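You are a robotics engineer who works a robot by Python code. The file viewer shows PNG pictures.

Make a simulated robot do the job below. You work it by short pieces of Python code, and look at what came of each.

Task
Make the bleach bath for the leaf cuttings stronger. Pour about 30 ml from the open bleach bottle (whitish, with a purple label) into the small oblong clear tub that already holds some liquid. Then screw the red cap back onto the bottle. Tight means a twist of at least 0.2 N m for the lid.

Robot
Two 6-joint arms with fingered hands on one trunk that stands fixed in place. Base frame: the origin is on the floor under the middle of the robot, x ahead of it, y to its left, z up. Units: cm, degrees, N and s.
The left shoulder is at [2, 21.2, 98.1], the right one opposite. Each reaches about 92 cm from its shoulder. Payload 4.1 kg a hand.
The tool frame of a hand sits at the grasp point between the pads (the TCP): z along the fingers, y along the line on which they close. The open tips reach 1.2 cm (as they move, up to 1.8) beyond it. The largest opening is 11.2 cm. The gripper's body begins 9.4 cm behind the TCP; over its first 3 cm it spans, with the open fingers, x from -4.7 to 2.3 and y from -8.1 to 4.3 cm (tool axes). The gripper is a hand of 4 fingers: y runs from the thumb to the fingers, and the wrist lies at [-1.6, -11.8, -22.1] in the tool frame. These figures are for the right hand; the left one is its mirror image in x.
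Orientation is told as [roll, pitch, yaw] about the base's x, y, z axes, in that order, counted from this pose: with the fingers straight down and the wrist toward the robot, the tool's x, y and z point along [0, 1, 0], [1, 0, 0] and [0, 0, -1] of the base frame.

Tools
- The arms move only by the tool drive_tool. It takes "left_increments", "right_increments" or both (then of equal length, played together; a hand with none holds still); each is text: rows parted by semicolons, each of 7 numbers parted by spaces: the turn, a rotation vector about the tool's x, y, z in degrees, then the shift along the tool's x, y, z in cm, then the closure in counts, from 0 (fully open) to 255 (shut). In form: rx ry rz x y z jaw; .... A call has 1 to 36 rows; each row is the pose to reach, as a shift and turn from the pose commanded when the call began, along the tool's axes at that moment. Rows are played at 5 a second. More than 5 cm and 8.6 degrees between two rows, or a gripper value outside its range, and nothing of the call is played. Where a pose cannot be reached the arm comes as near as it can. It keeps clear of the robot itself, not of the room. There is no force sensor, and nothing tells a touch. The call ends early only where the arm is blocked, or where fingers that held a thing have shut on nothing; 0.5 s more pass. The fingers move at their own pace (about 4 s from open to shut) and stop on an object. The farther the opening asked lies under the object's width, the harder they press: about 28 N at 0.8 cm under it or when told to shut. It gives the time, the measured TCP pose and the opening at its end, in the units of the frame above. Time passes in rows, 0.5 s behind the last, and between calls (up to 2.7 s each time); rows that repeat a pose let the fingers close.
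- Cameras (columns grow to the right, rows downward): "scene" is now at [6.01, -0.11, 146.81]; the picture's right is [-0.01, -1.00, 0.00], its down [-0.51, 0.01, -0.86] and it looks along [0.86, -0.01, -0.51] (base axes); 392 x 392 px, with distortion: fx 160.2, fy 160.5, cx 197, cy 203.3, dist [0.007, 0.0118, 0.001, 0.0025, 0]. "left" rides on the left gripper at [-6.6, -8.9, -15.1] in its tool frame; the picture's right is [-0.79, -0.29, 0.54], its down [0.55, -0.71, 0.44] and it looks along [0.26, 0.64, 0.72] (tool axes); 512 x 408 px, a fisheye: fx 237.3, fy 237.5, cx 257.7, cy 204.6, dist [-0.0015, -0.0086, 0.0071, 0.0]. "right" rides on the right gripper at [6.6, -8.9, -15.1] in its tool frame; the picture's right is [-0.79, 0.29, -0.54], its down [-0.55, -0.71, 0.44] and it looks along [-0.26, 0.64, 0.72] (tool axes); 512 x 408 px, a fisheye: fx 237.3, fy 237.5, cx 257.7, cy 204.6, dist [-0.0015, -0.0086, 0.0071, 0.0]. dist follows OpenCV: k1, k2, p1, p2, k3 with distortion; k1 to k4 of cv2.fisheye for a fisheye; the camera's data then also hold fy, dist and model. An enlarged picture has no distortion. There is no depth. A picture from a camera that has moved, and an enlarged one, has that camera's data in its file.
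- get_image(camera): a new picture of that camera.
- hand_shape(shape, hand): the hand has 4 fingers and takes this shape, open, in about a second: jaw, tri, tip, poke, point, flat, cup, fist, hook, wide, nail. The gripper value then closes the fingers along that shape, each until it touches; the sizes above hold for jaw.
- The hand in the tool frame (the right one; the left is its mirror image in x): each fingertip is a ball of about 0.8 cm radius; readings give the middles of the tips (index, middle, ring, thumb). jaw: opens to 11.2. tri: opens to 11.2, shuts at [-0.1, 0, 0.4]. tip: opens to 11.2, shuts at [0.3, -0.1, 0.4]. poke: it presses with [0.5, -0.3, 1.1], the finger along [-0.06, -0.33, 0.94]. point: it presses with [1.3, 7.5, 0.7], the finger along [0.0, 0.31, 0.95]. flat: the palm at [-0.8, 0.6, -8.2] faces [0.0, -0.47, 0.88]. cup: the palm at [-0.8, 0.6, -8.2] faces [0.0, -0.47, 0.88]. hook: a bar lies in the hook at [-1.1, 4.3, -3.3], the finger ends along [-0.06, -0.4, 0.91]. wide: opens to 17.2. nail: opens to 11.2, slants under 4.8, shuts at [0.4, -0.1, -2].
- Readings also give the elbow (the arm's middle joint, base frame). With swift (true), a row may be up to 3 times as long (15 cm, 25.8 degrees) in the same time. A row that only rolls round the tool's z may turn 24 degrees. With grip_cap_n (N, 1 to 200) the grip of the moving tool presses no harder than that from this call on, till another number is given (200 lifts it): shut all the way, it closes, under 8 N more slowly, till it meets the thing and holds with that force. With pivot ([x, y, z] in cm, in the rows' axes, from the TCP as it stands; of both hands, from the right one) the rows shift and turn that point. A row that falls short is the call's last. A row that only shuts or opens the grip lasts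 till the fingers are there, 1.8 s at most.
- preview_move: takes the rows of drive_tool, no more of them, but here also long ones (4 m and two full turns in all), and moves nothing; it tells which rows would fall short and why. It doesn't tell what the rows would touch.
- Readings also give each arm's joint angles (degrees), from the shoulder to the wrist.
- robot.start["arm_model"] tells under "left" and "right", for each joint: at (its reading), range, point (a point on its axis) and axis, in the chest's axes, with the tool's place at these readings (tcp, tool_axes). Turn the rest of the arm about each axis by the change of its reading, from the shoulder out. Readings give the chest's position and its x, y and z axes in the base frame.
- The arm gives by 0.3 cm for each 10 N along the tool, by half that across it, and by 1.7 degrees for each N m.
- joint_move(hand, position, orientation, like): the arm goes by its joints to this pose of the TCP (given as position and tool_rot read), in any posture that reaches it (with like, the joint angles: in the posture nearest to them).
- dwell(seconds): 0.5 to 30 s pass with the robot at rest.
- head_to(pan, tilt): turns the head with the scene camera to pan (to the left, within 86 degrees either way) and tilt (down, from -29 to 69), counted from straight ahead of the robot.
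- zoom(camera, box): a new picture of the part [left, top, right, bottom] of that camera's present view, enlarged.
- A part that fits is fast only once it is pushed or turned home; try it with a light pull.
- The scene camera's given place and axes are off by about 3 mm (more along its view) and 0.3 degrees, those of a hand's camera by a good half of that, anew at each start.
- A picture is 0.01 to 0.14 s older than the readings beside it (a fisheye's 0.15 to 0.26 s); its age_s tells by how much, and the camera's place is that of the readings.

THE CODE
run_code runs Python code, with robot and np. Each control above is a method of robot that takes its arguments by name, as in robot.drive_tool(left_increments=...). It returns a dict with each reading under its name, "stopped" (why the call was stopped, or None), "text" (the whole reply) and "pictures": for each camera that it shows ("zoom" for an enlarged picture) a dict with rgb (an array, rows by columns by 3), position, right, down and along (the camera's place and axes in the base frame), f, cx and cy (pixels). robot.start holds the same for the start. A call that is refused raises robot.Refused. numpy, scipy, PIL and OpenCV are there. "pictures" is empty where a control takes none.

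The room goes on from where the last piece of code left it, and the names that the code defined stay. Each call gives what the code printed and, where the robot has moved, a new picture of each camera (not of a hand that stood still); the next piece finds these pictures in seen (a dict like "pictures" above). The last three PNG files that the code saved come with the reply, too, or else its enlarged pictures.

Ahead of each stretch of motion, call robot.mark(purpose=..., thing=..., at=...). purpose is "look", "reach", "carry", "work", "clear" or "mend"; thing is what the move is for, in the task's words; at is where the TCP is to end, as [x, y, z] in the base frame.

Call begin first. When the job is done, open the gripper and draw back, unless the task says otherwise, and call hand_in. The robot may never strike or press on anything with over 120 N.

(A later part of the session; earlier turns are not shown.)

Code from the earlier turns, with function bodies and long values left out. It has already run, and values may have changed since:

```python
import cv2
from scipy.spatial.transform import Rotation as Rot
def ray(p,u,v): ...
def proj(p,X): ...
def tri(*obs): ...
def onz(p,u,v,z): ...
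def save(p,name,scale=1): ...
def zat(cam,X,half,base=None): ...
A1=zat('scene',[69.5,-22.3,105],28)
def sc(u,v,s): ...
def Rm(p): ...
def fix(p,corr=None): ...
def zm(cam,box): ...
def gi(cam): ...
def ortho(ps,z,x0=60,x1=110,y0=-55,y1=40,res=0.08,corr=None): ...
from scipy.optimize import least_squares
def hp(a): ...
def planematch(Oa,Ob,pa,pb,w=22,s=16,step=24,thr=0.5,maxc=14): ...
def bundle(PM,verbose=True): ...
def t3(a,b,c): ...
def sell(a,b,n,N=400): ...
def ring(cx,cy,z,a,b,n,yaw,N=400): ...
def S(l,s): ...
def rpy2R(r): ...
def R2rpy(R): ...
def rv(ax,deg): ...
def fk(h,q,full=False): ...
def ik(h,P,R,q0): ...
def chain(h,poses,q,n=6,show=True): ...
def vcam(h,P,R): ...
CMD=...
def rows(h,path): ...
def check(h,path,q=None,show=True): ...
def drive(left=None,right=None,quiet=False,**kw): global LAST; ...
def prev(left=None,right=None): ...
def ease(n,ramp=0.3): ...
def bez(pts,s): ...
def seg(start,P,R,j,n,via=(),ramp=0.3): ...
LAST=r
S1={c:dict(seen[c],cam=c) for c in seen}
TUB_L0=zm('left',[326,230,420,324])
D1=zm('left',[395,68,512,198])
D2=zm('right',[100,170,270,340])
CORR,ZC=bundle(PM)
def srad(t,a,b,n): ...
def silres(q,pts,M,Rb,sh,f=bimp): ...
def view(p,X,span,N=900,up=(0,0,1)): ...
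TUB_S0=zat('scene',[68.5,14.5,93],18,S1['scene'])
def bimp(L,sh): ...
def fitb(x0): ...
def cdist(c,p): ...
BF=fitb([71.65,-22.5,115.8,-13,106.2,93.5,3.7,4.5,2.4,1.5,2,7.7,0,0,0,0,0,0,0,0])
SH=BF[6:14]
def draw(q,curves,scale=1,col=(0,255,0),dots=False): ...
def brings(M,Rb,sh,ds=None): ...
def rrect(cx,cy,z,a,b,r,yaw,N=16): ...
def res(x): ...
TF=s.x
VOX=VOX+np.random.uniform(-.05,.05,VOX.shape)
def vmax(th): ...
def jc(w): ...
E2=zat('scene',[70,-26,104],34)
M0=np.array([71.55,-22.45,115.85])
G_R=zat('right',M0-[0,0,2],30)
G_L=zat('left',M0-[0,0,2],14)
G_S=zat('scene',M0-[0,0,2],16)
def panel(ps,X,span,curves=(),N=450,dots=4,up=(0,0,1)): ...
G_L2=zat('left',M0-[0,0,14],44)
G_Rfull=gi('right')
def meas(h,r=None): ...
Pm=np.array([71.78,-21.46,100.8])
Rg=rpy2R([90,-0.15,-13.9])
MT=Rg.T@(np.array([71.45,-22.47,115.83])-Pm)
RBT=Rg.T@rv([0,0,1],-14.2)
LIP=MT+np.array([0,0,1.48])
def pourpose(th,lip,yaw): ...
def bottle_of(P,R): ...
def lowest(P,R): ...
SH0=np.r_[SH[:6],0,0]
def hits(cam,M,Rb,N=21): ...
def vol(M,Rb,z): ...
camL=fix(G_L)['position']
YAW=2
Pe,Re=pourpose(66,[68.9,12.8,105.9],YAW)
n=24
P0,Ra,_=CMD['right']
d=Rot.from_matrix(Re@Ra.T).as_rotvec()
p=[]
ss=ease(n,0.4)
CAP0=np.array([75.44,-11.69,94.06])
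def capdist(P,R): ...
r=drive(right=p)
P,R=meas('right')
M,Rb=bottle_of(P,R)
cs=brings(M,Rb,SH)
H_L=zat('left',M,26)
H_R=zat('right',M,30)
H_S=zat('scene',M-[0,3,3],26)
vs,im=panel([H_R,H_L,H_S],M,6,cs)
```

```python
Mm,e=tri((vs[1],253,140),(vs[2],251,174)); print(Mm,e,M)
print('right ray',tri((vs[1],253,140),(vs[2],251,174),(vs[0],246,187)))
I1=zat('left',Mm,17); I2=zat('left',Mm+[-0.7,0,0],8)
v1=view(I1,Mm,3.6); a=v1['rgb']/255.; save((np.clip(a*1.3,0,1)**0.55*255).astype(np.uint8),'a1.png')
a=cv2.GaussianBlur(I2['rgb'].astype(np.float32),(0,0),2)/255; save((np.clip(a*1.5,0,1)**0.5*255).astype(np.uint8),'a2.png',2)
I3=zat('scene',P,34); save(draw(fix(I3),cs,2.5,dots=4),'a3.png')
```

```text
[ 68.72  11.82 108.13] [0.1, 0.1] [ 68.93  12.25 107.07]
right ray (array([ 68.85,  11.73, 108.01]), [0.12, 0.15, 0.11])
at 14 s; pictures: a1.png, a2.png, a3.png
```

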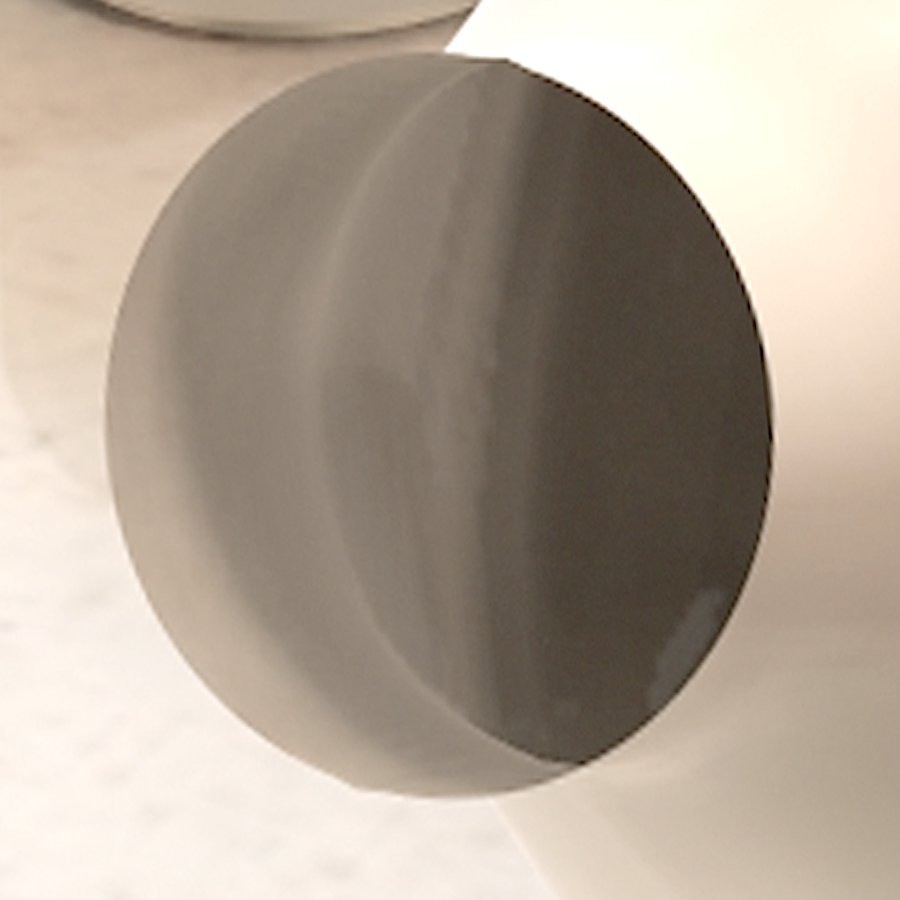

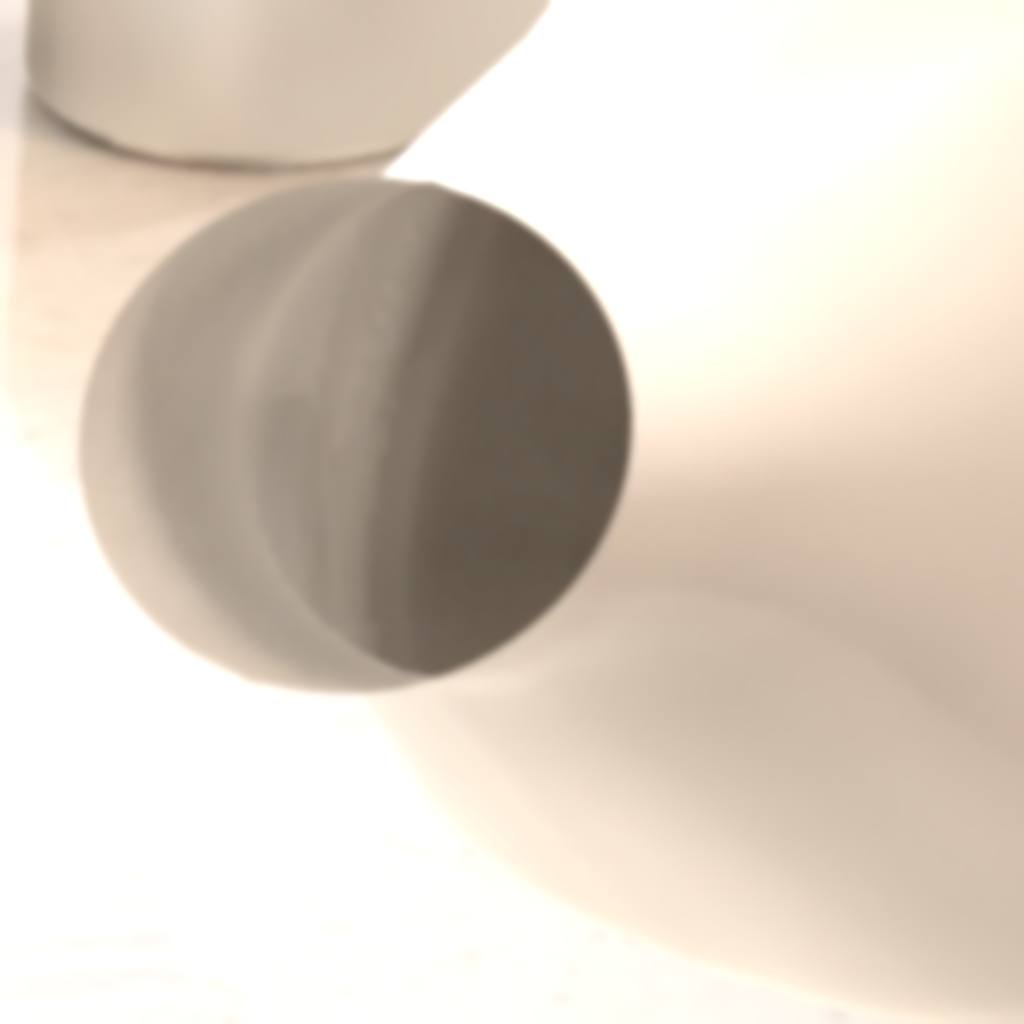

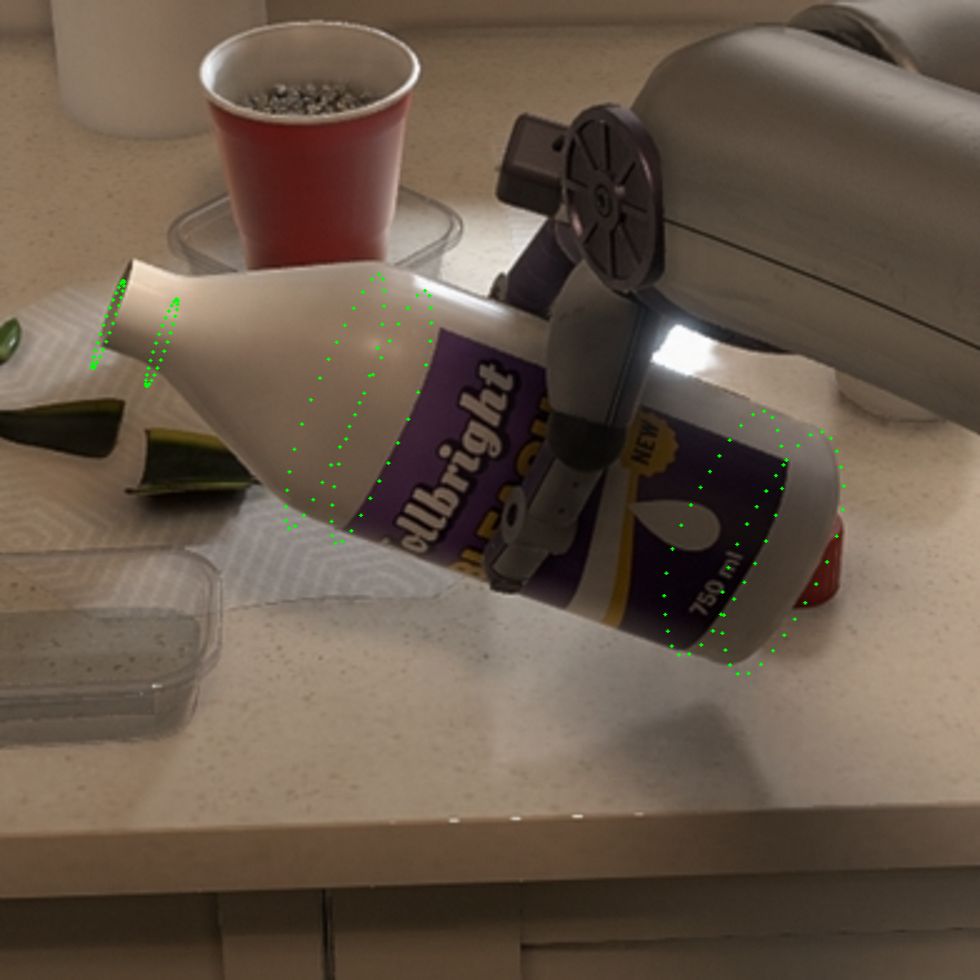

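```python
ims=[]
for k in range(4):
    u,v=proj(S1['left'],Mm)[0]; h=(17,17,16,20)[k]
    rr=robot.zoom(camera='left',box=[round(u-h),round(v-h),round(u-h)+2*h,round(v-h)+2*h]); pz=rr['pictures']['zoom']; pz['cam']='left'
    print(rr.get('time_s'),rr['text'][:100])
    a=view(pz,Mm,3.3,500)['rgb']/255.; ims.append((np.clip(a*2,0,1)**0.55*255).astype(np.uint8))
save(np.vstack([np.hstack(ims[:2]),np.hstack(ims[2:])]),'a1.png')
def onbottle(q,u,v,M,Rb,inside=False):
    o,d=ray(q,u,v); o=Rb.T@(o-M); d=Rb.T@d
    if inside:
        L=o+(-o[2]/d[2]+np.arange(0,30,0.01))[:,None]*d; return L[((bimp(L,SH0)>-0.03)|(L[:,2]<-24.3)).argmax()]
    L=o+np.arange(5,110,0.01)[:,None]*d; return L[((bimp(L,SH0)<0)&(L[:,2]<0)&(L[:,2]>-24.5)).argmax()]
Mg=np.array([71.42,-22.43,115.80]); Rbg=rv([0,0,1],-14.2)
featE2={'drop':(428,673),'seven':(323,746),'l':(403,772),'T':(286,473)}
FB={k:onbottle(fix(E2),*sc(*uv,2.5),Mg,Rbg) for k,uv in featE2.items()}; print(FB)
def bpose(obs,M,Rb):
    def res(x):
        R2=Rot.from_rotvec(np.radians(x[3:])).as_matrix()@Rb; out=[]
        for L,q,u,v in obs:
            o,d=ray(q,u,v); X=M+x[:3]+R2@L; out.append(np.cross(d,X-o)/0.04)
        G=M+x[:3]+R2@[0,0,-15]-(M+Rb@[0,0,-15])
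        return np.concatenate(out+[[G@Rb[:,0]/0.08],x[3:]/4])
    s=least_squares(res,np.zeros(6)); return M+s.x[:3],Rot.from_rotvec(np.radians(s.x[3:])).as_matrix()@Rb,np.std(s.fun)
obs=[(np.zeros(3),vs[1],253,140),(np.zeros(3),vs[2],251,174)]+[(FB[k],fix(I3),*sc(*uv,2.5)) for k,uv in {'drop':(631,510),'seven':(691,611),'l':(741,556)}.items()]
M1,Rb1,e=bpose(obs,M,Rb); print(M1,'tilt',np.degrees(np.arccos(Rb1[2,2])),e,'in hand',R.T@(M1-P),Rot.from_matrix(R.T@Rb1@RBT.T).as_rotvec(degrees=True))
for uv in ((650,690),(690,600),(720,592),(570,715),(600,745)):
    X=M1+Rb1@onbottle(v1,*uv,M1,Rb1,True); print(uv,X,vol(M1,Rb1,X[2]))
H=hits(camL,M1,Rb1); print([round(vol(M1,Rb1,z)) for z in np.percentile(H[:,2],[0,3,30,97])])
```

```text
None 8.05 times; it has an f, cx and cy of its own
None 8.05 times; it has an f, cx and cy of its own
None 8.05 times; it has an f, cx and cy of its own
None 8.05 times; it has an f, cx and cy of its own
{'drop': array([ -3.47,  -1.6 , -17.39]), 'seven': array([ -3.5 ,   1.39, -21.13]), 'l': array([ -3.5 ,  -1.39, -21.74]), 'T': array([ -2.16,   3.89, -11.05])}
[ 68.73  11.81 108.11] tilt 63.963556745417755 1.2309222355255995 in hand [15.05 -0.24 -2.19] [-1.01  2.14 -0.61]
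(650, 690) [ 72.17   3.97 101.02] 417.69
(690, 600) [ 72.39   3.13 101.06] 423.101
(720, 592) [ 72.41   2.74 100.88] 402.64
(570, 715) [ 72.1    4.98 101.47] 470.064
(600, 745) [ 72.01   4.81 101.2 ] 439.243
[397, 437, 631, 1003]
at 14 s; pictures: a1.png
```

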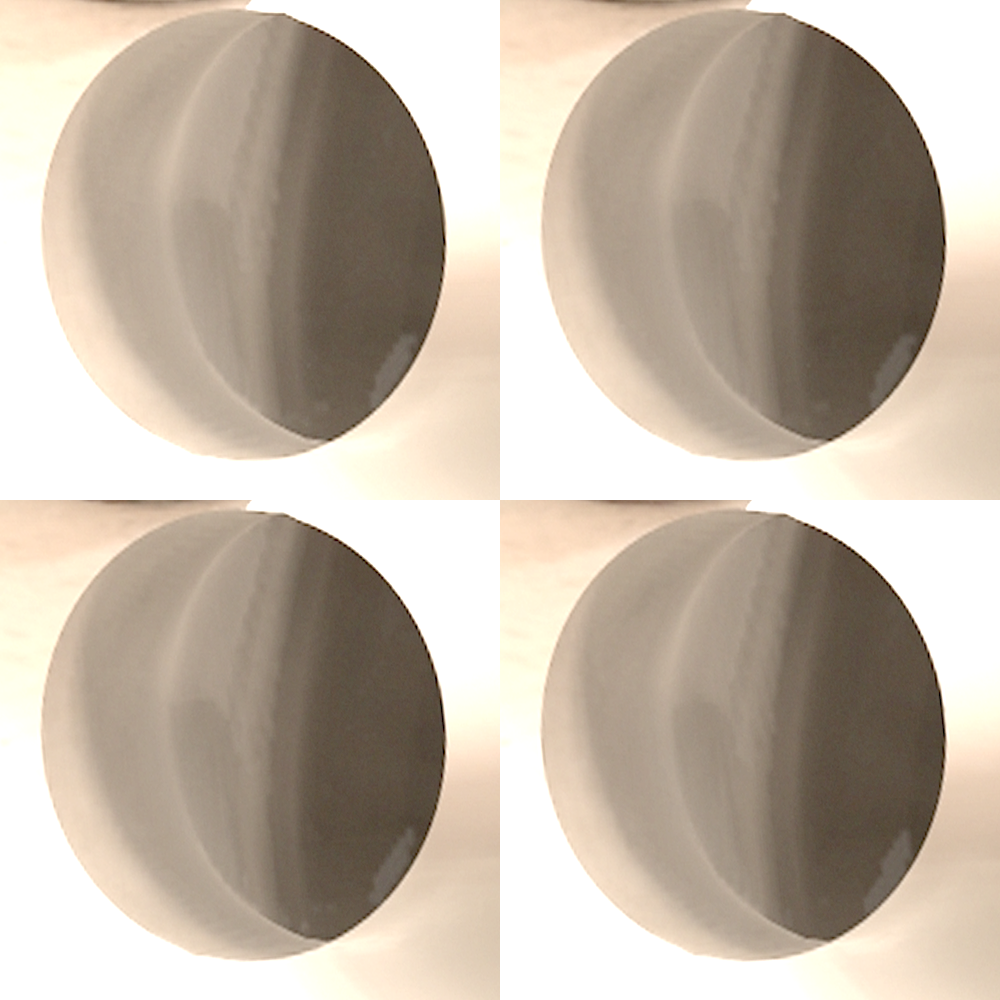

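```python
def mouthavg(Mx,n=4,N=700):
    u,v=proj(S1['left'],Mx)[0]; acc=[]
    for k in range(n):
        du,dv=((0,0),(5,0),(0,6),(-5,-4),(4,5),(-6,5))[k%6]
        vv=view(zm('left',[round(u-17+du),round(v-17+dv),round(u-17+du)+34,round(v-17+dv)+34]),Mx,3.3,N); acc.append(vv['rgb'].astype(np.float32))
    return vv,acc
def lev(M,Rb,V): return np.partition(VOX[::7]@Rb[2]+M[2],int(V/7e-3))[int(V/7e-3)]
def shore(M,Rb,z):
    X=np.array(brings(M,Rb,SH-[.05,.05,0,.03,0,0,0,0],np.arange(0,24.3,0.03))); k=(X[...,2]<z); ok=k.any(0); return X[k.argmax(0),np.arange(120)][ok]
def enh(a,sg=2):
    g=np.log(cv2.GaussianBlur(a,(0,0),sg)+2); l=g.mean(2)
    gy=cv2.Sobel(cv2.GaussianBlur(l,(0,0),2),cv2.CV_32F,0,1,ksize=3)/8
    ch=g[...,2]-g[...,0]
    f=lambda x:np.repeat(np.clip(x,0,255).astype(np.uint8)[...,None],3,2)
    return f(128+gy*20000),f(128+(ch+0.35)*700)
vv,acc=mouthavg(M1,6); a=np.mean(acc,0); e1,e2=enh(a)
vv['rgb']=(np.clip(a/255*2,0,1)**0.55*255).astype(np.uint8)
cs=[shore(M1,Rb1,lev(M1,Rb1,V)) for V in (450,550,650,750,850)]
save(np.hstack([vv['rgb'],draw(vv,cs,1,dots=1)]),'a1.png'); save(np.hstack([e1,e2]),'a2.png')
save(np.vstack([np.hstack([(np.clip(x[::2,::2]/255*3,0,1)**0.55*255).astype(np.uint8) for x in acc[i:i+3]]) for i in (0,3)]),'a3.png')
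```

```text
at 14 s; pictures: a1.png, a2.png, a3.png
```

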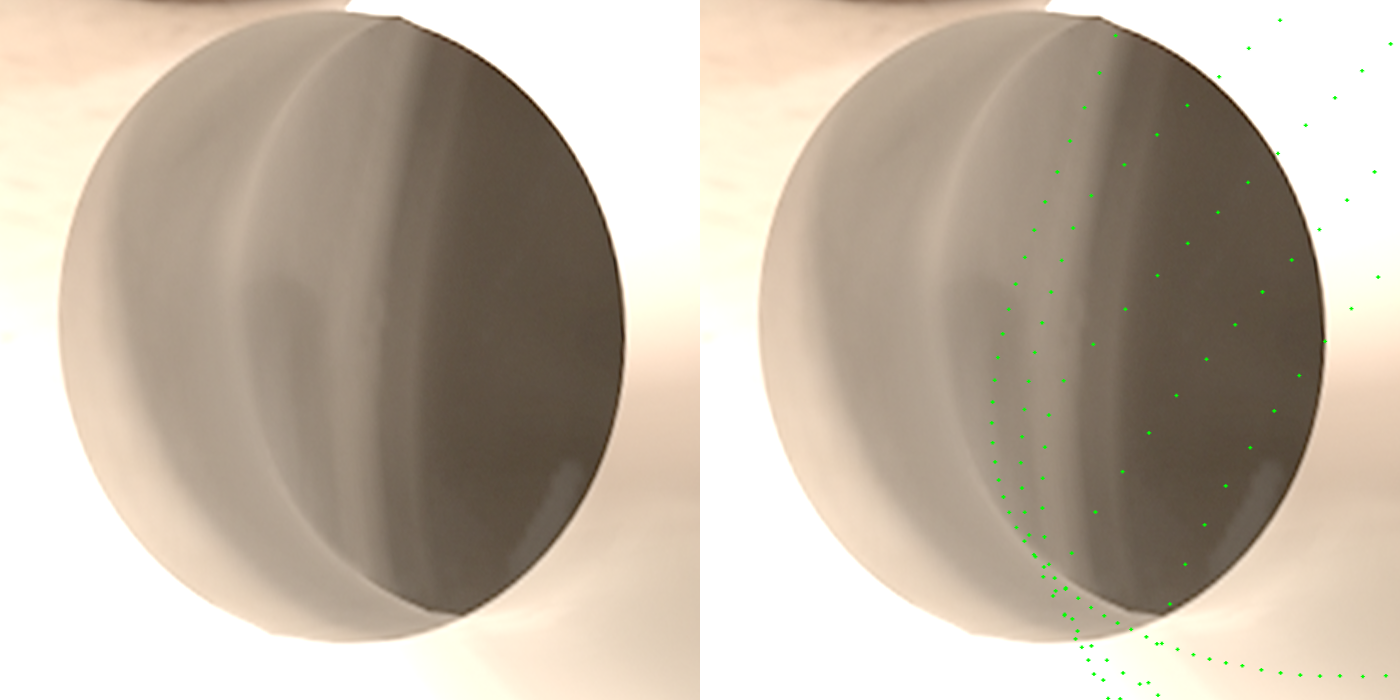

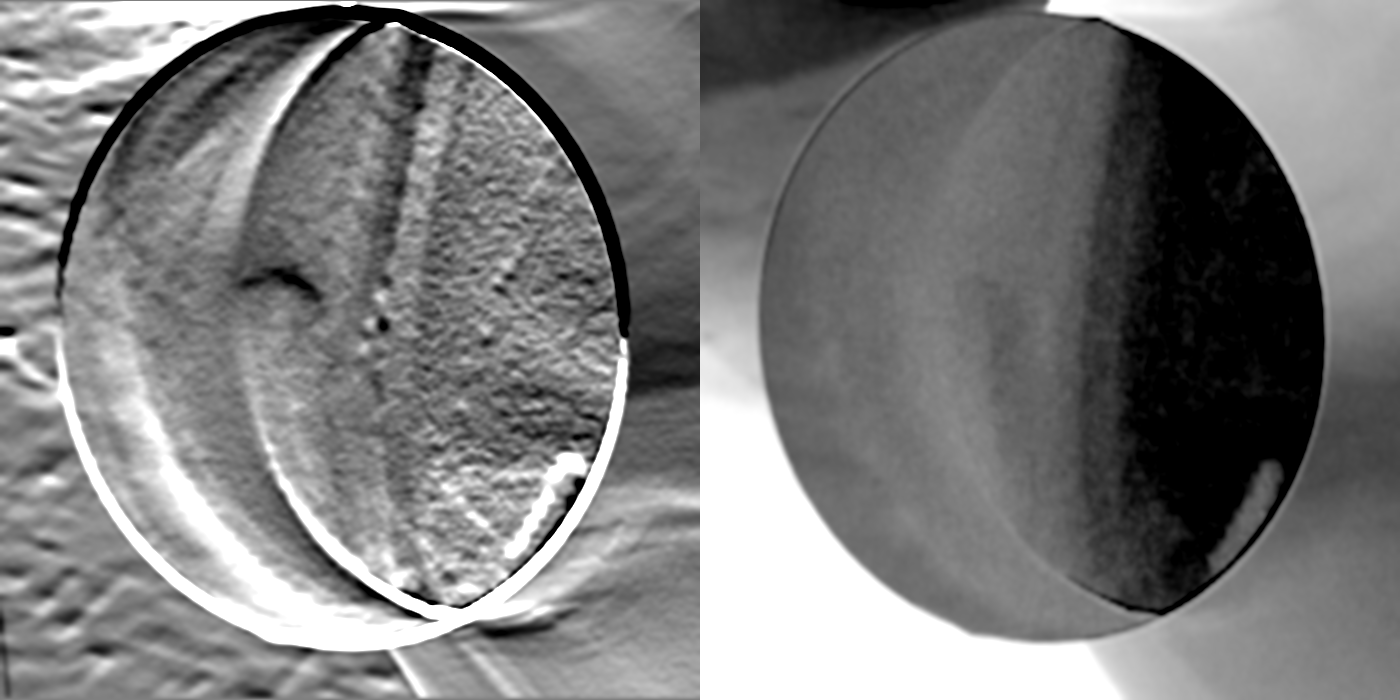

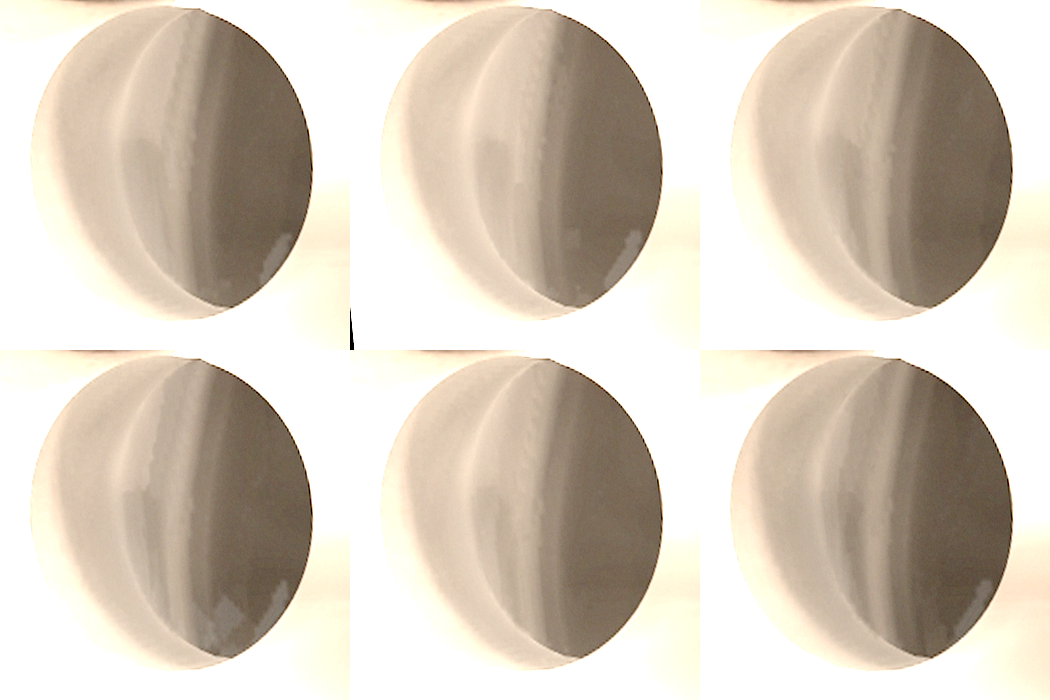

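```python
MT0,RBT0=MT.copy(),RBT.copy()
def sethand(M,Rb):
    global MT,RBT,LIP
    P,R,_=CMD['right']; MT=R.T@(M-P); RBT=R.T@Rb; LIP=MT+RBT@[0,1.48,0]
sethand(M1,Rb1)
CUR=dict(th=66,lip=CMD['right'][0]+CMD['right'][1]@LIP,yaw=2); print(CUR)
def tiltpath(th,lip,yaw,n,ramp=0.45):
    l0=CMD['right'][0]+CMD['right'][1]@LIP; r0=R2rpy(CMD['right'][1]); t0=90-r0[0]; y0=r0[2]
    return [(*pourpose(t0+(th-t0)*s,l0+(np.array(lip)-l0)*s,y0+(yaw-y0)*s),255) for s in ease(n,ramp)]
p=tiltpath(75.5,[68.7,13.2,104.0],5.5,8)
print(np.array([(lowest(P,R)-ZC,capdist(P,R)) for P,R,j in p]).T); check('right',p)
M,Rb=bottle_of(*p[-1][:2]); H=hits(camL,M,Rb); print([round(vol(M,Rb,z)) for z in np.percentile(H[:,2],[0,3,30,97])])
assert min(capdist(P,R) for P,R,j in p)>1.2
robot.mark(purpose='work',thing='bleach bottle',at=p[-1][0].tolist())
r=drive(right=p)
vv,acc=mouthavg(M,3); a=np.mean(acc,0); e1,e2=enh(a)
vv['rgb']=(np.clip(a/255*2,0,1)**0.55*255).astype(np.uint8)
cs=[shore(M,Rb,lev(M,Rb,V)) for V in (250,350,450,550,650,750)]+brings(M,Rb,SH,[0])
save(np.hstack([vv['rgb'],draw(vv,cs,1,dots=1)]),'a1.png'); save(np.hstack([e1,e2]),'a2.png')
I3=zat('scene',p[-1][0]+[0,2,0],34); save(draw(fix(I3),brings(M,Rb,SH),2.5,dots=4),'a3.png')
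```

```text
{'th': 66, 'lip': array([ 68.75,  12.46, 106.78]), 'yaw': 2}
[[2.13 2.21 2.33 2.48 2.63 2.78 2.89 2.93]
 [2.2  2.1  1.97 1.83 1.72 1.64 1.59 1.58]]
right 8 rows; max step 0.18 cm 1.9 deg; ik err 0.00; max dq 1; min|j6| 33 end [-24.  51.   0.  57. -23.  41.  30.]
[218, 238, 488, 936]
t 16.1 right cmd [70.29 -1.19 99.72] [14.5  0.   5.5] is [70.14, -1.2, 99.72] [14.6, 0.1, 5.5] w 5.45
at 16 s; pictures: scene, right, a1.png, a2.png, a3.png
```

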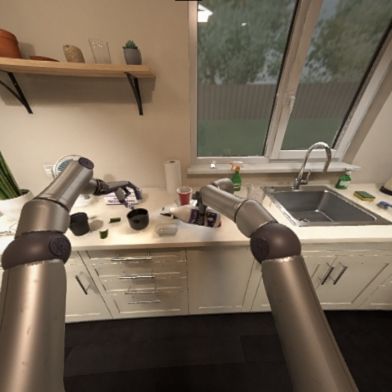

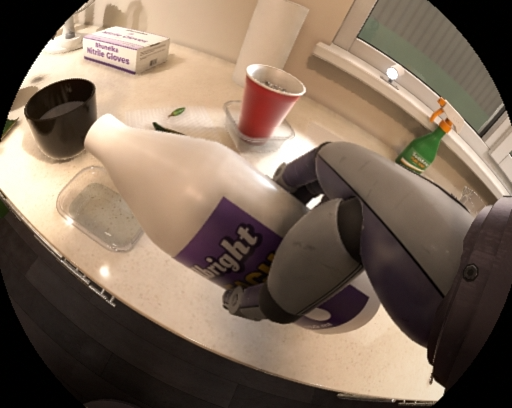

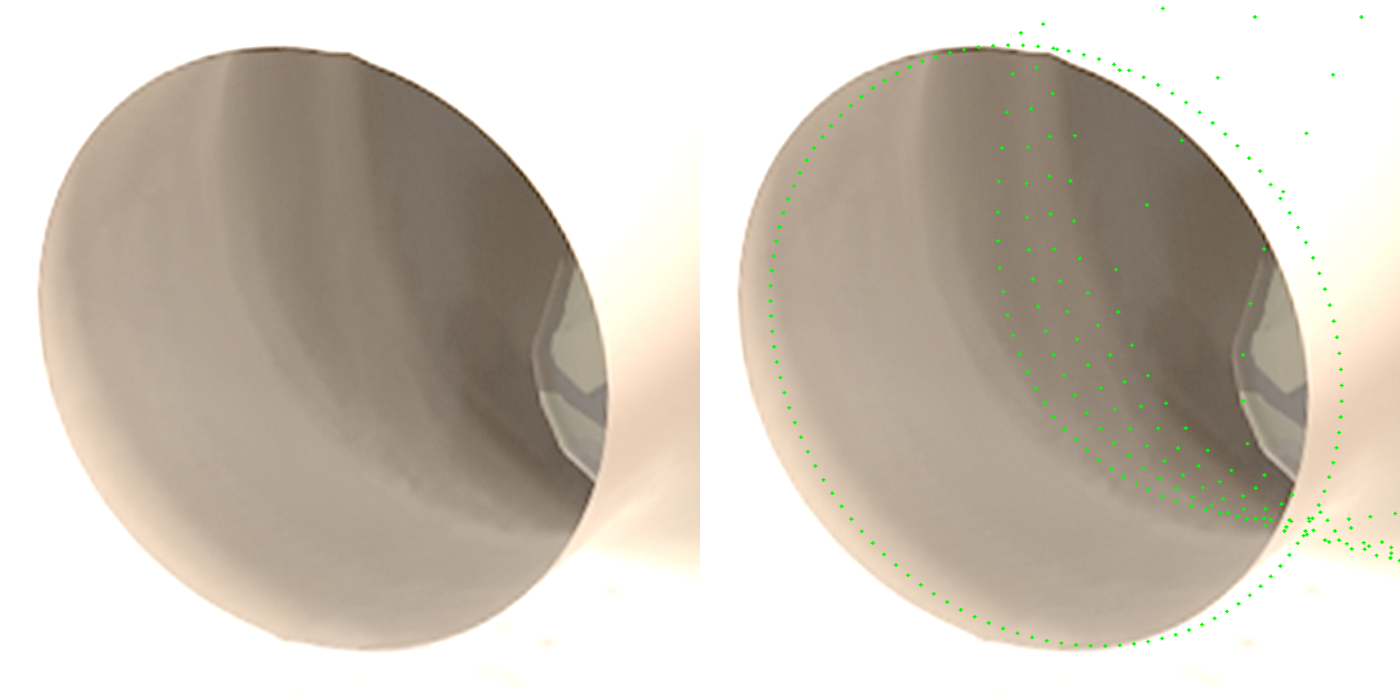

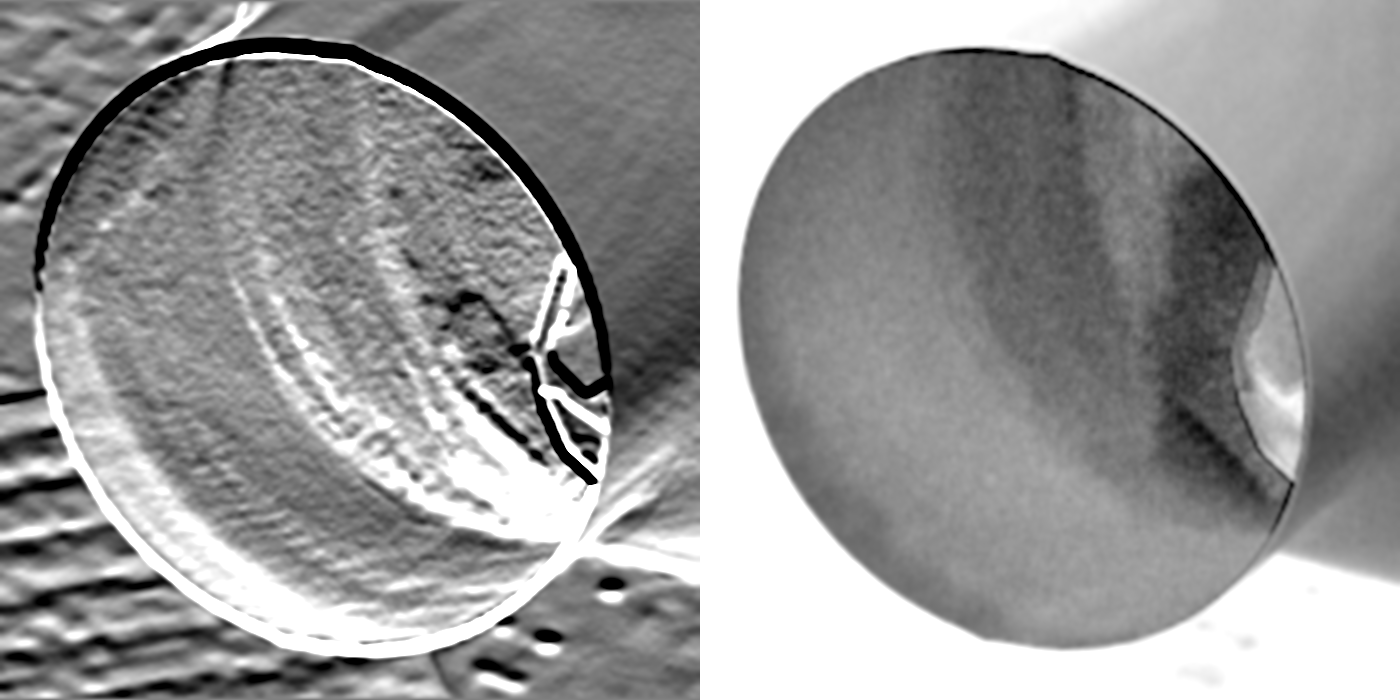

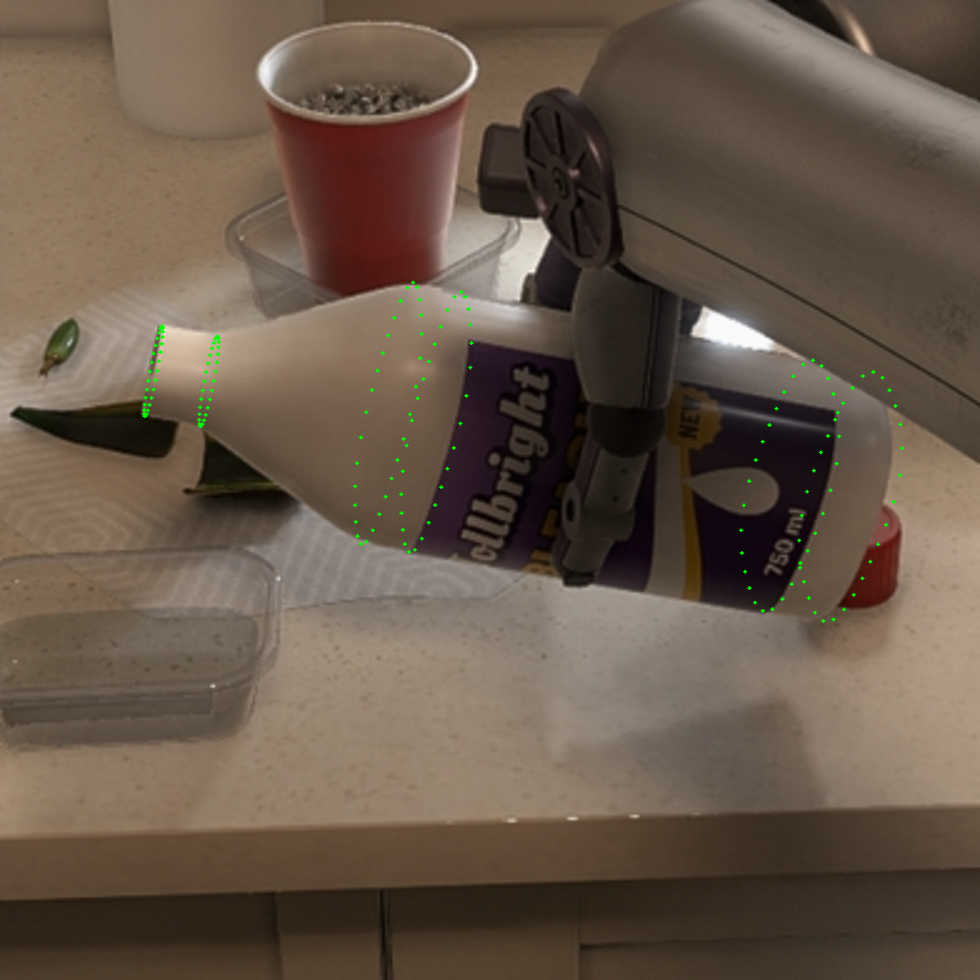

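```python
obs=[(np.zeros(3),vv,323,348),(np.zeros(3),fix(I3),*sc(153,370,2.5))]+[(FB[k],fix(I3),*sc(*uv,2.5)) for k,uv in {'drop':(685,485),'seven':(765,572),'l':(803,509)}.items()]
M2,Rb2,e=bpose(obs,M,Rb); print(M2,'tilt',np.degrees(np.arccos(Rb2[2,2])),e)
for uv in ((560,260),(533,355),(540,395),(565,450),(595,482),(572,265),(548,350)):
    X=M2+Rb2@onbottle(vv,*uv,M2,Rb2,True); print(uv,X,vol(M2,Rb2,X[2]))
sethand(M2,Rb2); print('lip',CMD['right'][0]+CMD['right'][1]@LIP)
tcx,tcy,tyaw,tzr,ta,tb,tr,two,tzl,twl,trl=TF[:11]; TAP=0.22
def wall(side,s0,s1,dzs):
    s=np.linspace(s0,s1,120); a=ta-twl+TAP*dzs[:,None]+0*s; b=tb-twl+TAP*dzs[:,None]+0*s; z=tzl+dzs[:,None]+0*s
    L={'far':np.stack([a,s+0*a,z],-1),'left':np.stack([s+0*a,b,z],-1),'right':np.stack([s+0*a,-b,z],-1),'near':np.stack([-a,s+0*a,z],-1)}[side]
    return L@rv([0,0,1],tyaw).T+[tcx,tcy,0]
DZ=np.arange(1.3,-0.4,-0.01)
def gauge(p,side,s0,s1):
    W=wall(side,s0,s1,DZ); uv=proj(fix(p),W.reshape(-1,3)).reshape(W.shape[:2]+(2,)).astype(np.float32)
    im=cv2.remap(p['rgb'],uv[...,0],uv[...,1],cv2.INTER_LINEAR); g=np.log(im[...,0].astype(np.float32)+1)
    d=np.median(-np.gradient(cv2.GaussianBlur(g,(0,0),2.5),axis=0),axis=1); i=d[3:-3].argmax()+3
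    return DZ[i],d[i],im
def ml(dz): return 53.7*dz+3.1*dz*dz
TUB_L1=zm('left',[326,230,420,324]); TUB_S1=zat('scene',[68.5,14.5,93],18,S1['scene'])
o=[gauge(p,'far',-0.5,2.5) for p in (TUB_L0,TUB_L1,TUB_S0,TUB_S1)]; print([x[:2] for x in o]); save(np.hstack([x[2] for x in o]),'a1.png',2)
G0={'left':o[1][0],'scene':o[3][0]}
print([(th,round(vmax(th))) for th in (88,89,90,91,92,93,94)])
```

```text
[ 68.81  12.84 105.39] tilt 73.90597911632575 0.9857709221454288
(560, 260) [72.2   4.75 99.27] 233.184
(533, 355) [71.81  5.75 99.33] 238.686
(540, 395) [71.58  6.04 99.3 ] 235.487
(565, 450) [71.18  6.39 99.27] 232.995
(595, 482) [ 67.36  12.75 105.19] 925.729
(572, 265) [72.16  4.67 99.2 ] 225.169
(548, 350) [71.8   5.57 99.25] 231.25900000000001
lip [ 68.8   13.25 103.97]
[(np.float64(0.049999999999998934), np.float32(0.02048552)), (np.float64(-0.020000000000001128), np.float32(0.020468593)), (np.float64(0.049999999999998934), np.float32(0.014549732)), (np.float64(0.05999999999999894), np.float32(0.014095664))]
[(88, 364), (89, 329), (90, 295), (91, 261), (92, 228), (93, 195), (94, 163)]
at 16 s; pictures: a1.png
```

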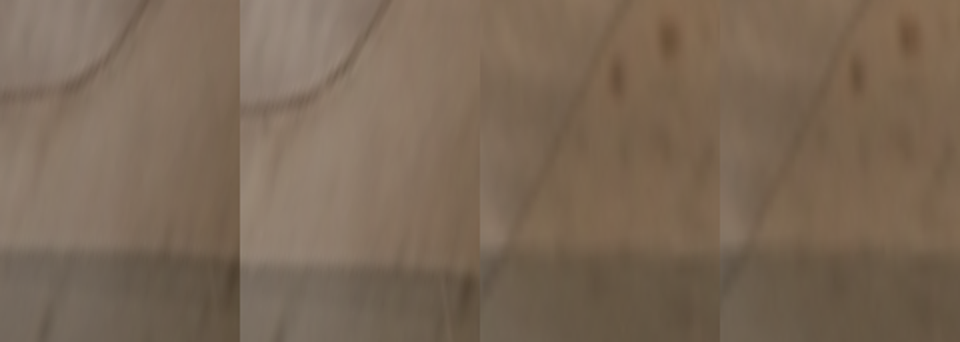

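```python
def regist(p,ref,box):
    x0,x1,y0,y1=box; A=hp(ortho([ref],ZC,x0,x1,y0,y1,0.025)[0]); B=hp(ortho([p],ZC,x0,x1,y0,y1,0.025)[0]); s=16
    r=cv2.matchTemplate(B,A[s:-s,s:-s],cv2.TM_CCOEFF_NORMED); _,m,_,(i,j)=cv2.minMaxLoc(r); i=min(max(i,1),2*s-1); j=min(max(j,1),2*s-1)
    di=0.5*(r[j,i-1]-r[j,i+1])/(r[j,i-1]-2*r[j,i]+r[j,i+1]); dj=0.5*(r[j-1,i]-r[j+1,i])/(r[j-1,i]-2*r[j,i]+r[j+1,i])
    sh=np.array([-(j+dj-s)*0.025,-(i+di-s)*0.025,0]); return dict(p,position=p['position']-sh),m,sh
REF={'left':TUB_L1,'scene':TUB_S1}; RBOX={'left':(73.5,77,10.5,18),'scene':(75.2,80,14,21)}
def level(cam,p=None):
    p=p or (zm('left',[326,230,420,324]) if cam=='left' else zat('scene',[68.5,14.5,93],18,S1['scene']))
    q,m,sh=regist(p,REF[cam],RBOX[cam]); dz,c,im=gauge(q,'far',-0.5,2.5); dz-=G0[cam]
    print(cam,'reg %.2f'%m,sh[:2],'dz %.2f'%dz,'contrast %.3f'%c,'ml %.1f'%ml(dz)); return ml(dz),p
level('left',TUB_L0); level('scene',TUB_S0)
RIM=rrect(tcx,tcy,tzr,ta+0.2,tb+0.2,tr,tyaw); RIM=np.vstack([RIM+(np.roll(RIM,1,0)-RIM)*k for k in (0,.25,.5,.75)])
def tubdist(P,R):
    M,Rb=bottle_of(P,R); X=np.vstack(brings(M,Rb,SH,np.arange(0,10,0.5)))[::2]; return np.linalg.norm(X[:,None]-RIM[None],axis=2).min()
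p=tiltpath(90.3,[68.85,13.6,98.2],2,12)
print(np.array([(lowest(P,R)-ZC,capdist(P,R),tubdist(P,R)) for P,R,j in p]).T); check('right',p)
assert min(min(capdist(P,R),tubdist(P,R)) for P,R,j in p)>1.2
robot.mark(purpose='work',thing='bleach bottle',at=p[-1][0].tolist())
r=drive(right=p); M,Rb=bottle_of(*p[-1][:2])
m_,pl=level('left'); save(pl,'a2.png',2)
vv,acc=mouthavg(M,1); a=np.mean(acc,0)
vv['rgb']=(np.clip(a/255*1.5,0,1)**0.55*255).astype(np.uint8)
save(np.hstack([vv['rgb'],draw(vv,[shore(M,Rb,lev(M,Rb,235))]+brings(M,Rb,SH,[0]),1,dots=1)]),'a1.png')
I3=zat('scene',p[-1][0]+[0,3,0],34); save(draw(fix(I3),brings(M,Rb,SH),2.5,dots=4),'a3.png')
```

```text
left reg 0.92 [0.05 0.06] dz 0.00 contrast 0.020 ml 0.0
scene reg 0.92 [-0.01 -0.01] dz 0.00 contrast 0.015 ml 0.0
[[3.07 3.08 3.1  3.12 3.15 3.2  3.25 3.3  3.35 3.39 3.42 3.43]
 [1.63 1.6  1.57 1.56 1.58 1.64 1.72 1.83 1.94 2.03 2.09 2.11]
 [5.03 4.88 4.64 4.36 4.01 3.63 3.21 2.8  2.41 2.1  1.89 1.81]]
right 12 rows; max step 0.26 cm 1.9 deg; ik err 0.00; max dq 3; min|j6| 41 end [-28.  53.   0.  64. -46.  45.  47.]
t 18.8 right cmd [69.47 -1.51 97.8 ] [-0.3  0.   2. ] is [69.49, -1.63, 97.86] [-0.2, 0.0, 1.9] w 5.38
left reg 0.91 [ 0. -0.] dz 0.00 contrast 0.020 ml 0.0
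at 20 s; pictures: scene, right, a2.png, a1.png, a3.png
```

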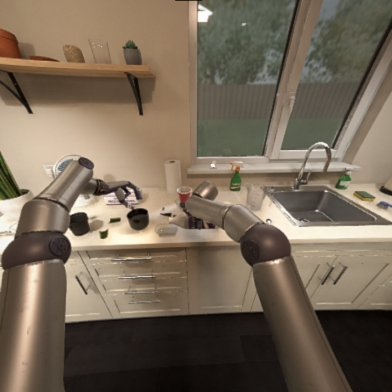

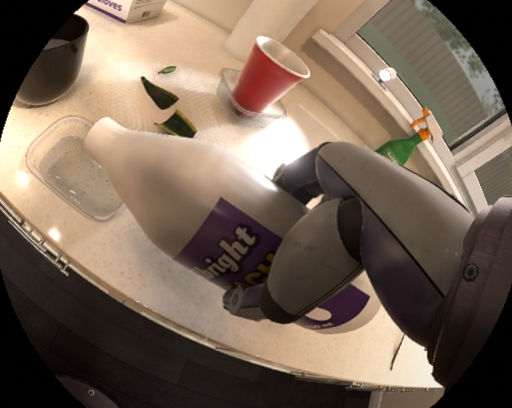

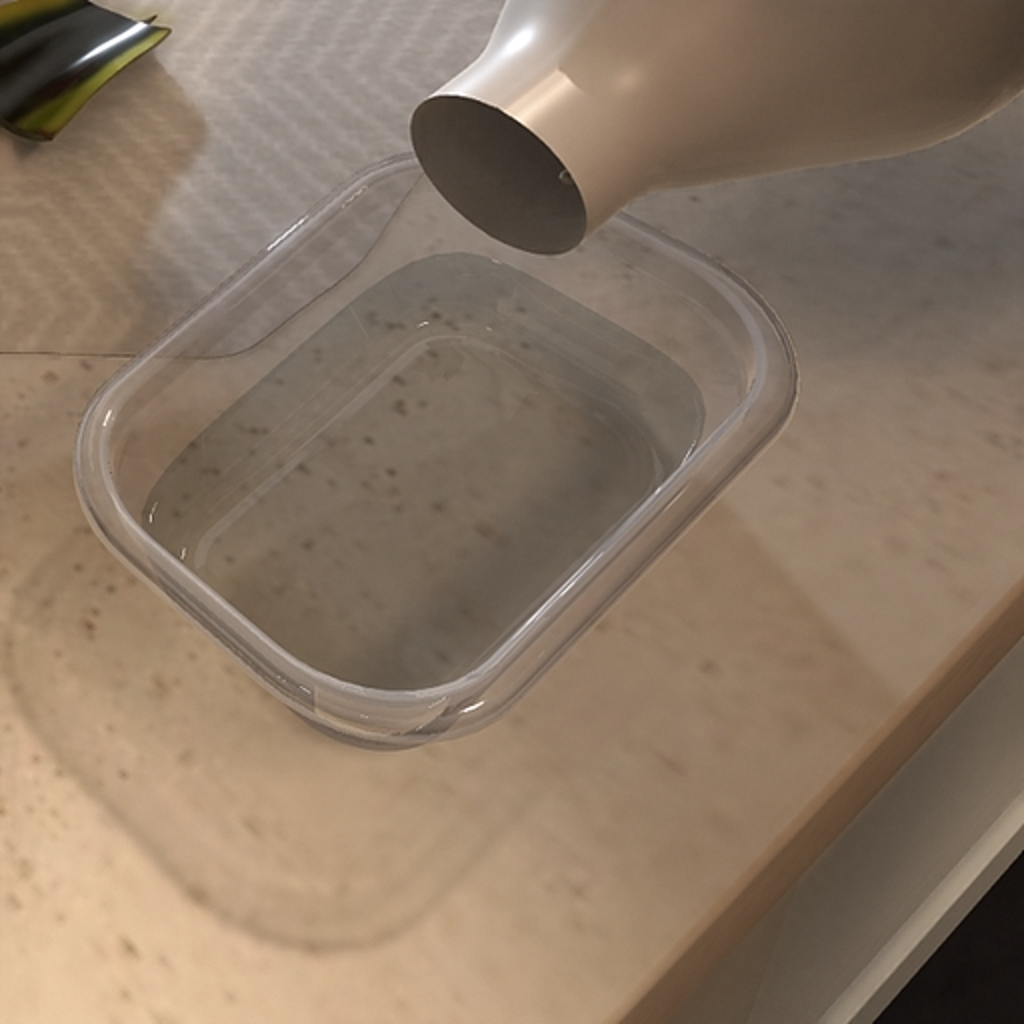

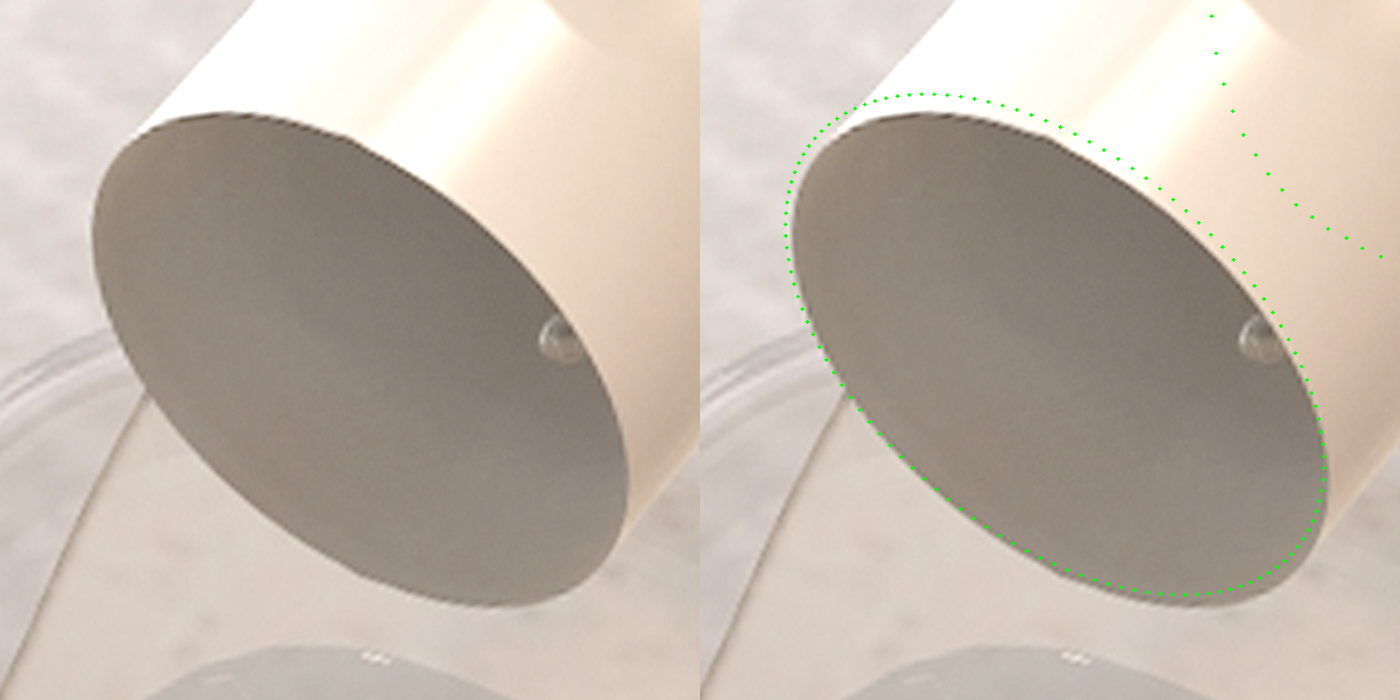

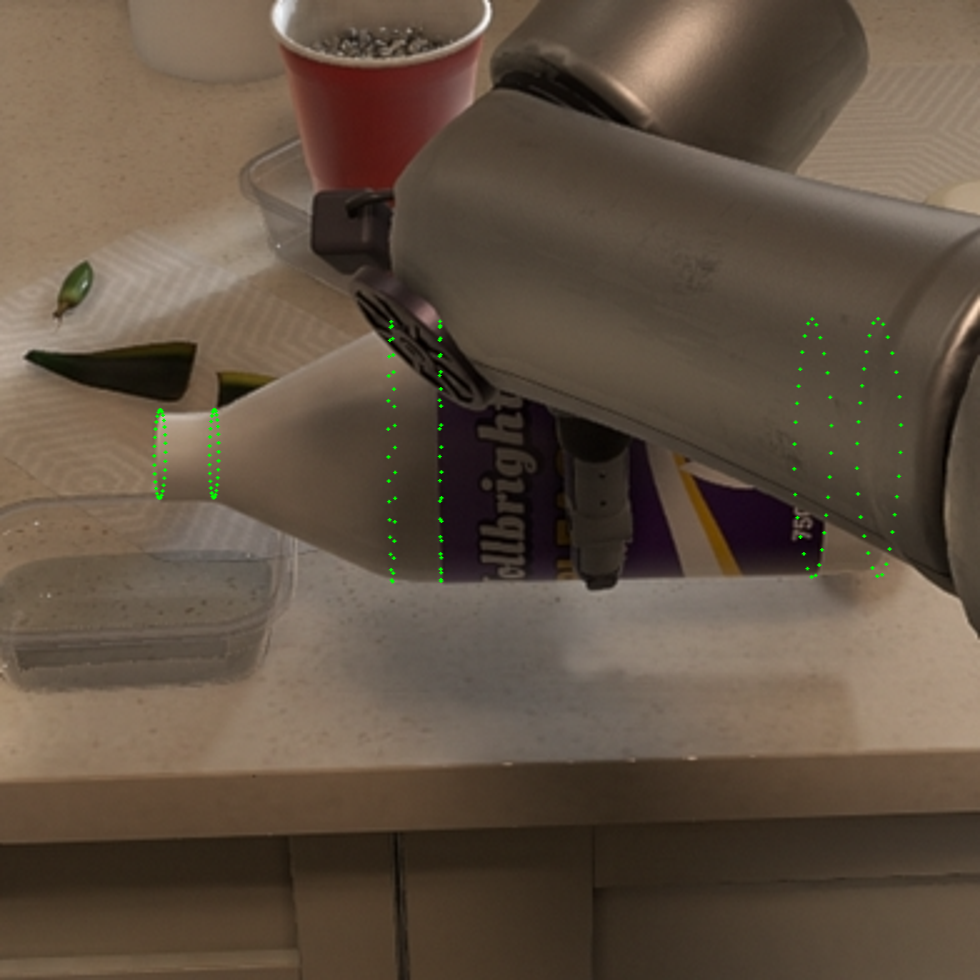

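```python
LIPW=[68.85,13.6,98.2]; TH=90.3
def step(d,n=2):
    global TH
    TH+=d; r=drive(right=tiltpath(TH,LIPW,2,n)); m_,pl=level('left'); print('TH',TH); return m_,pl
m_,pl=step(0.8); save(pl,'a1.png',2)
```

```text
t 20.5 right cmd [69.47 -1.51 98.01] [-1.1  0.   2. ] is [69.48, -1.46, 98.05] [-1.2, 0.1, 1.8] w 5.38
left reg 0.90 [ 0.   -0.01] dz 0.00 contrast 0.020 ml 0.0
TH 91.1
at 21 s; pictures: scene, a1.png
```

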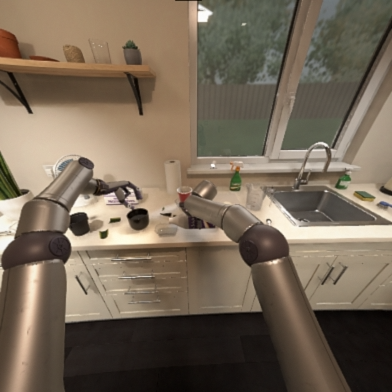

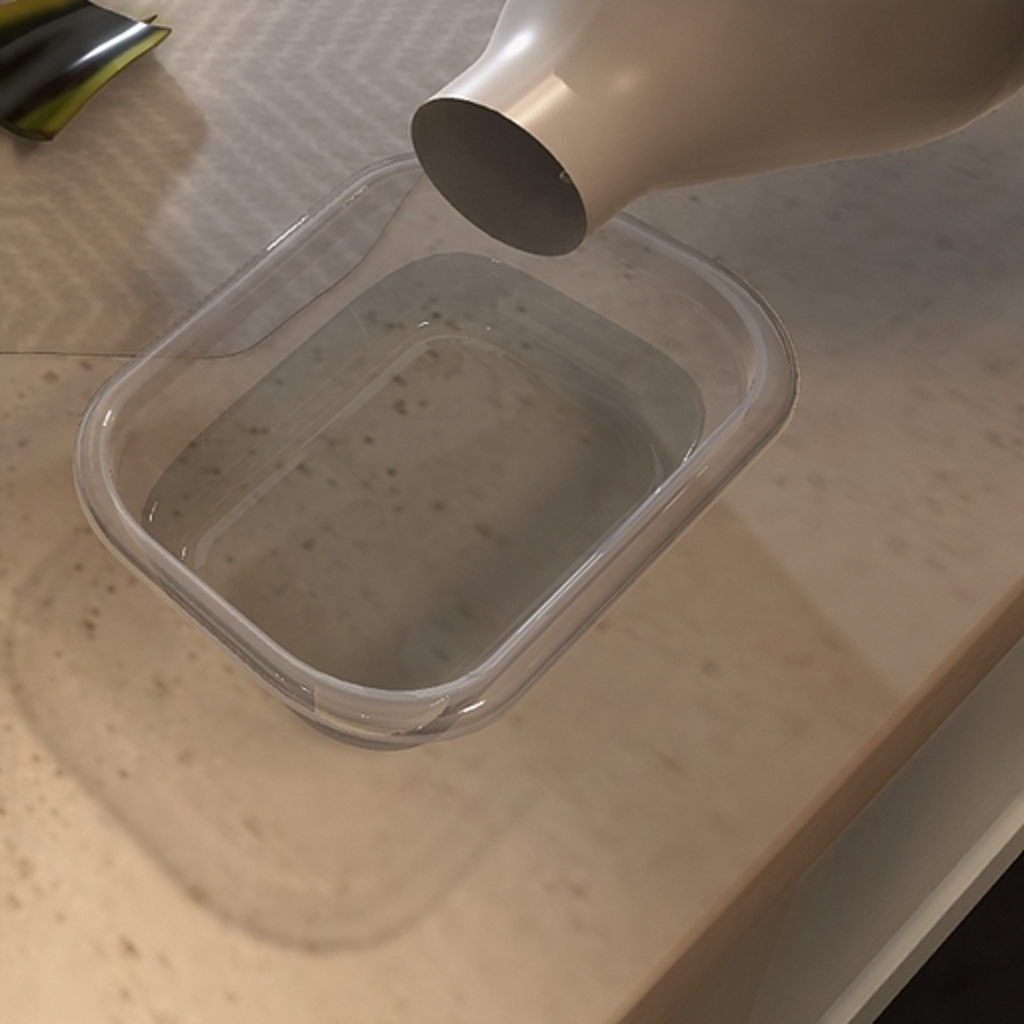

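```python
m_,pl=step(0.9); save(pl,'a1.png',2)
```

```text
t 21.8 right cmd [69.47 -1.51 98.25] [-2.  0.  2.] is [69.5, -1.67, 98.28] [-1.7, 0.1, 2.0] w 5.38
left reg 0.91 [ 0.   -0.01] dz 0.00 contrast 0.020 ml 0.0
TH 92.0
at 22 s; pictures: scene, a1.png
```

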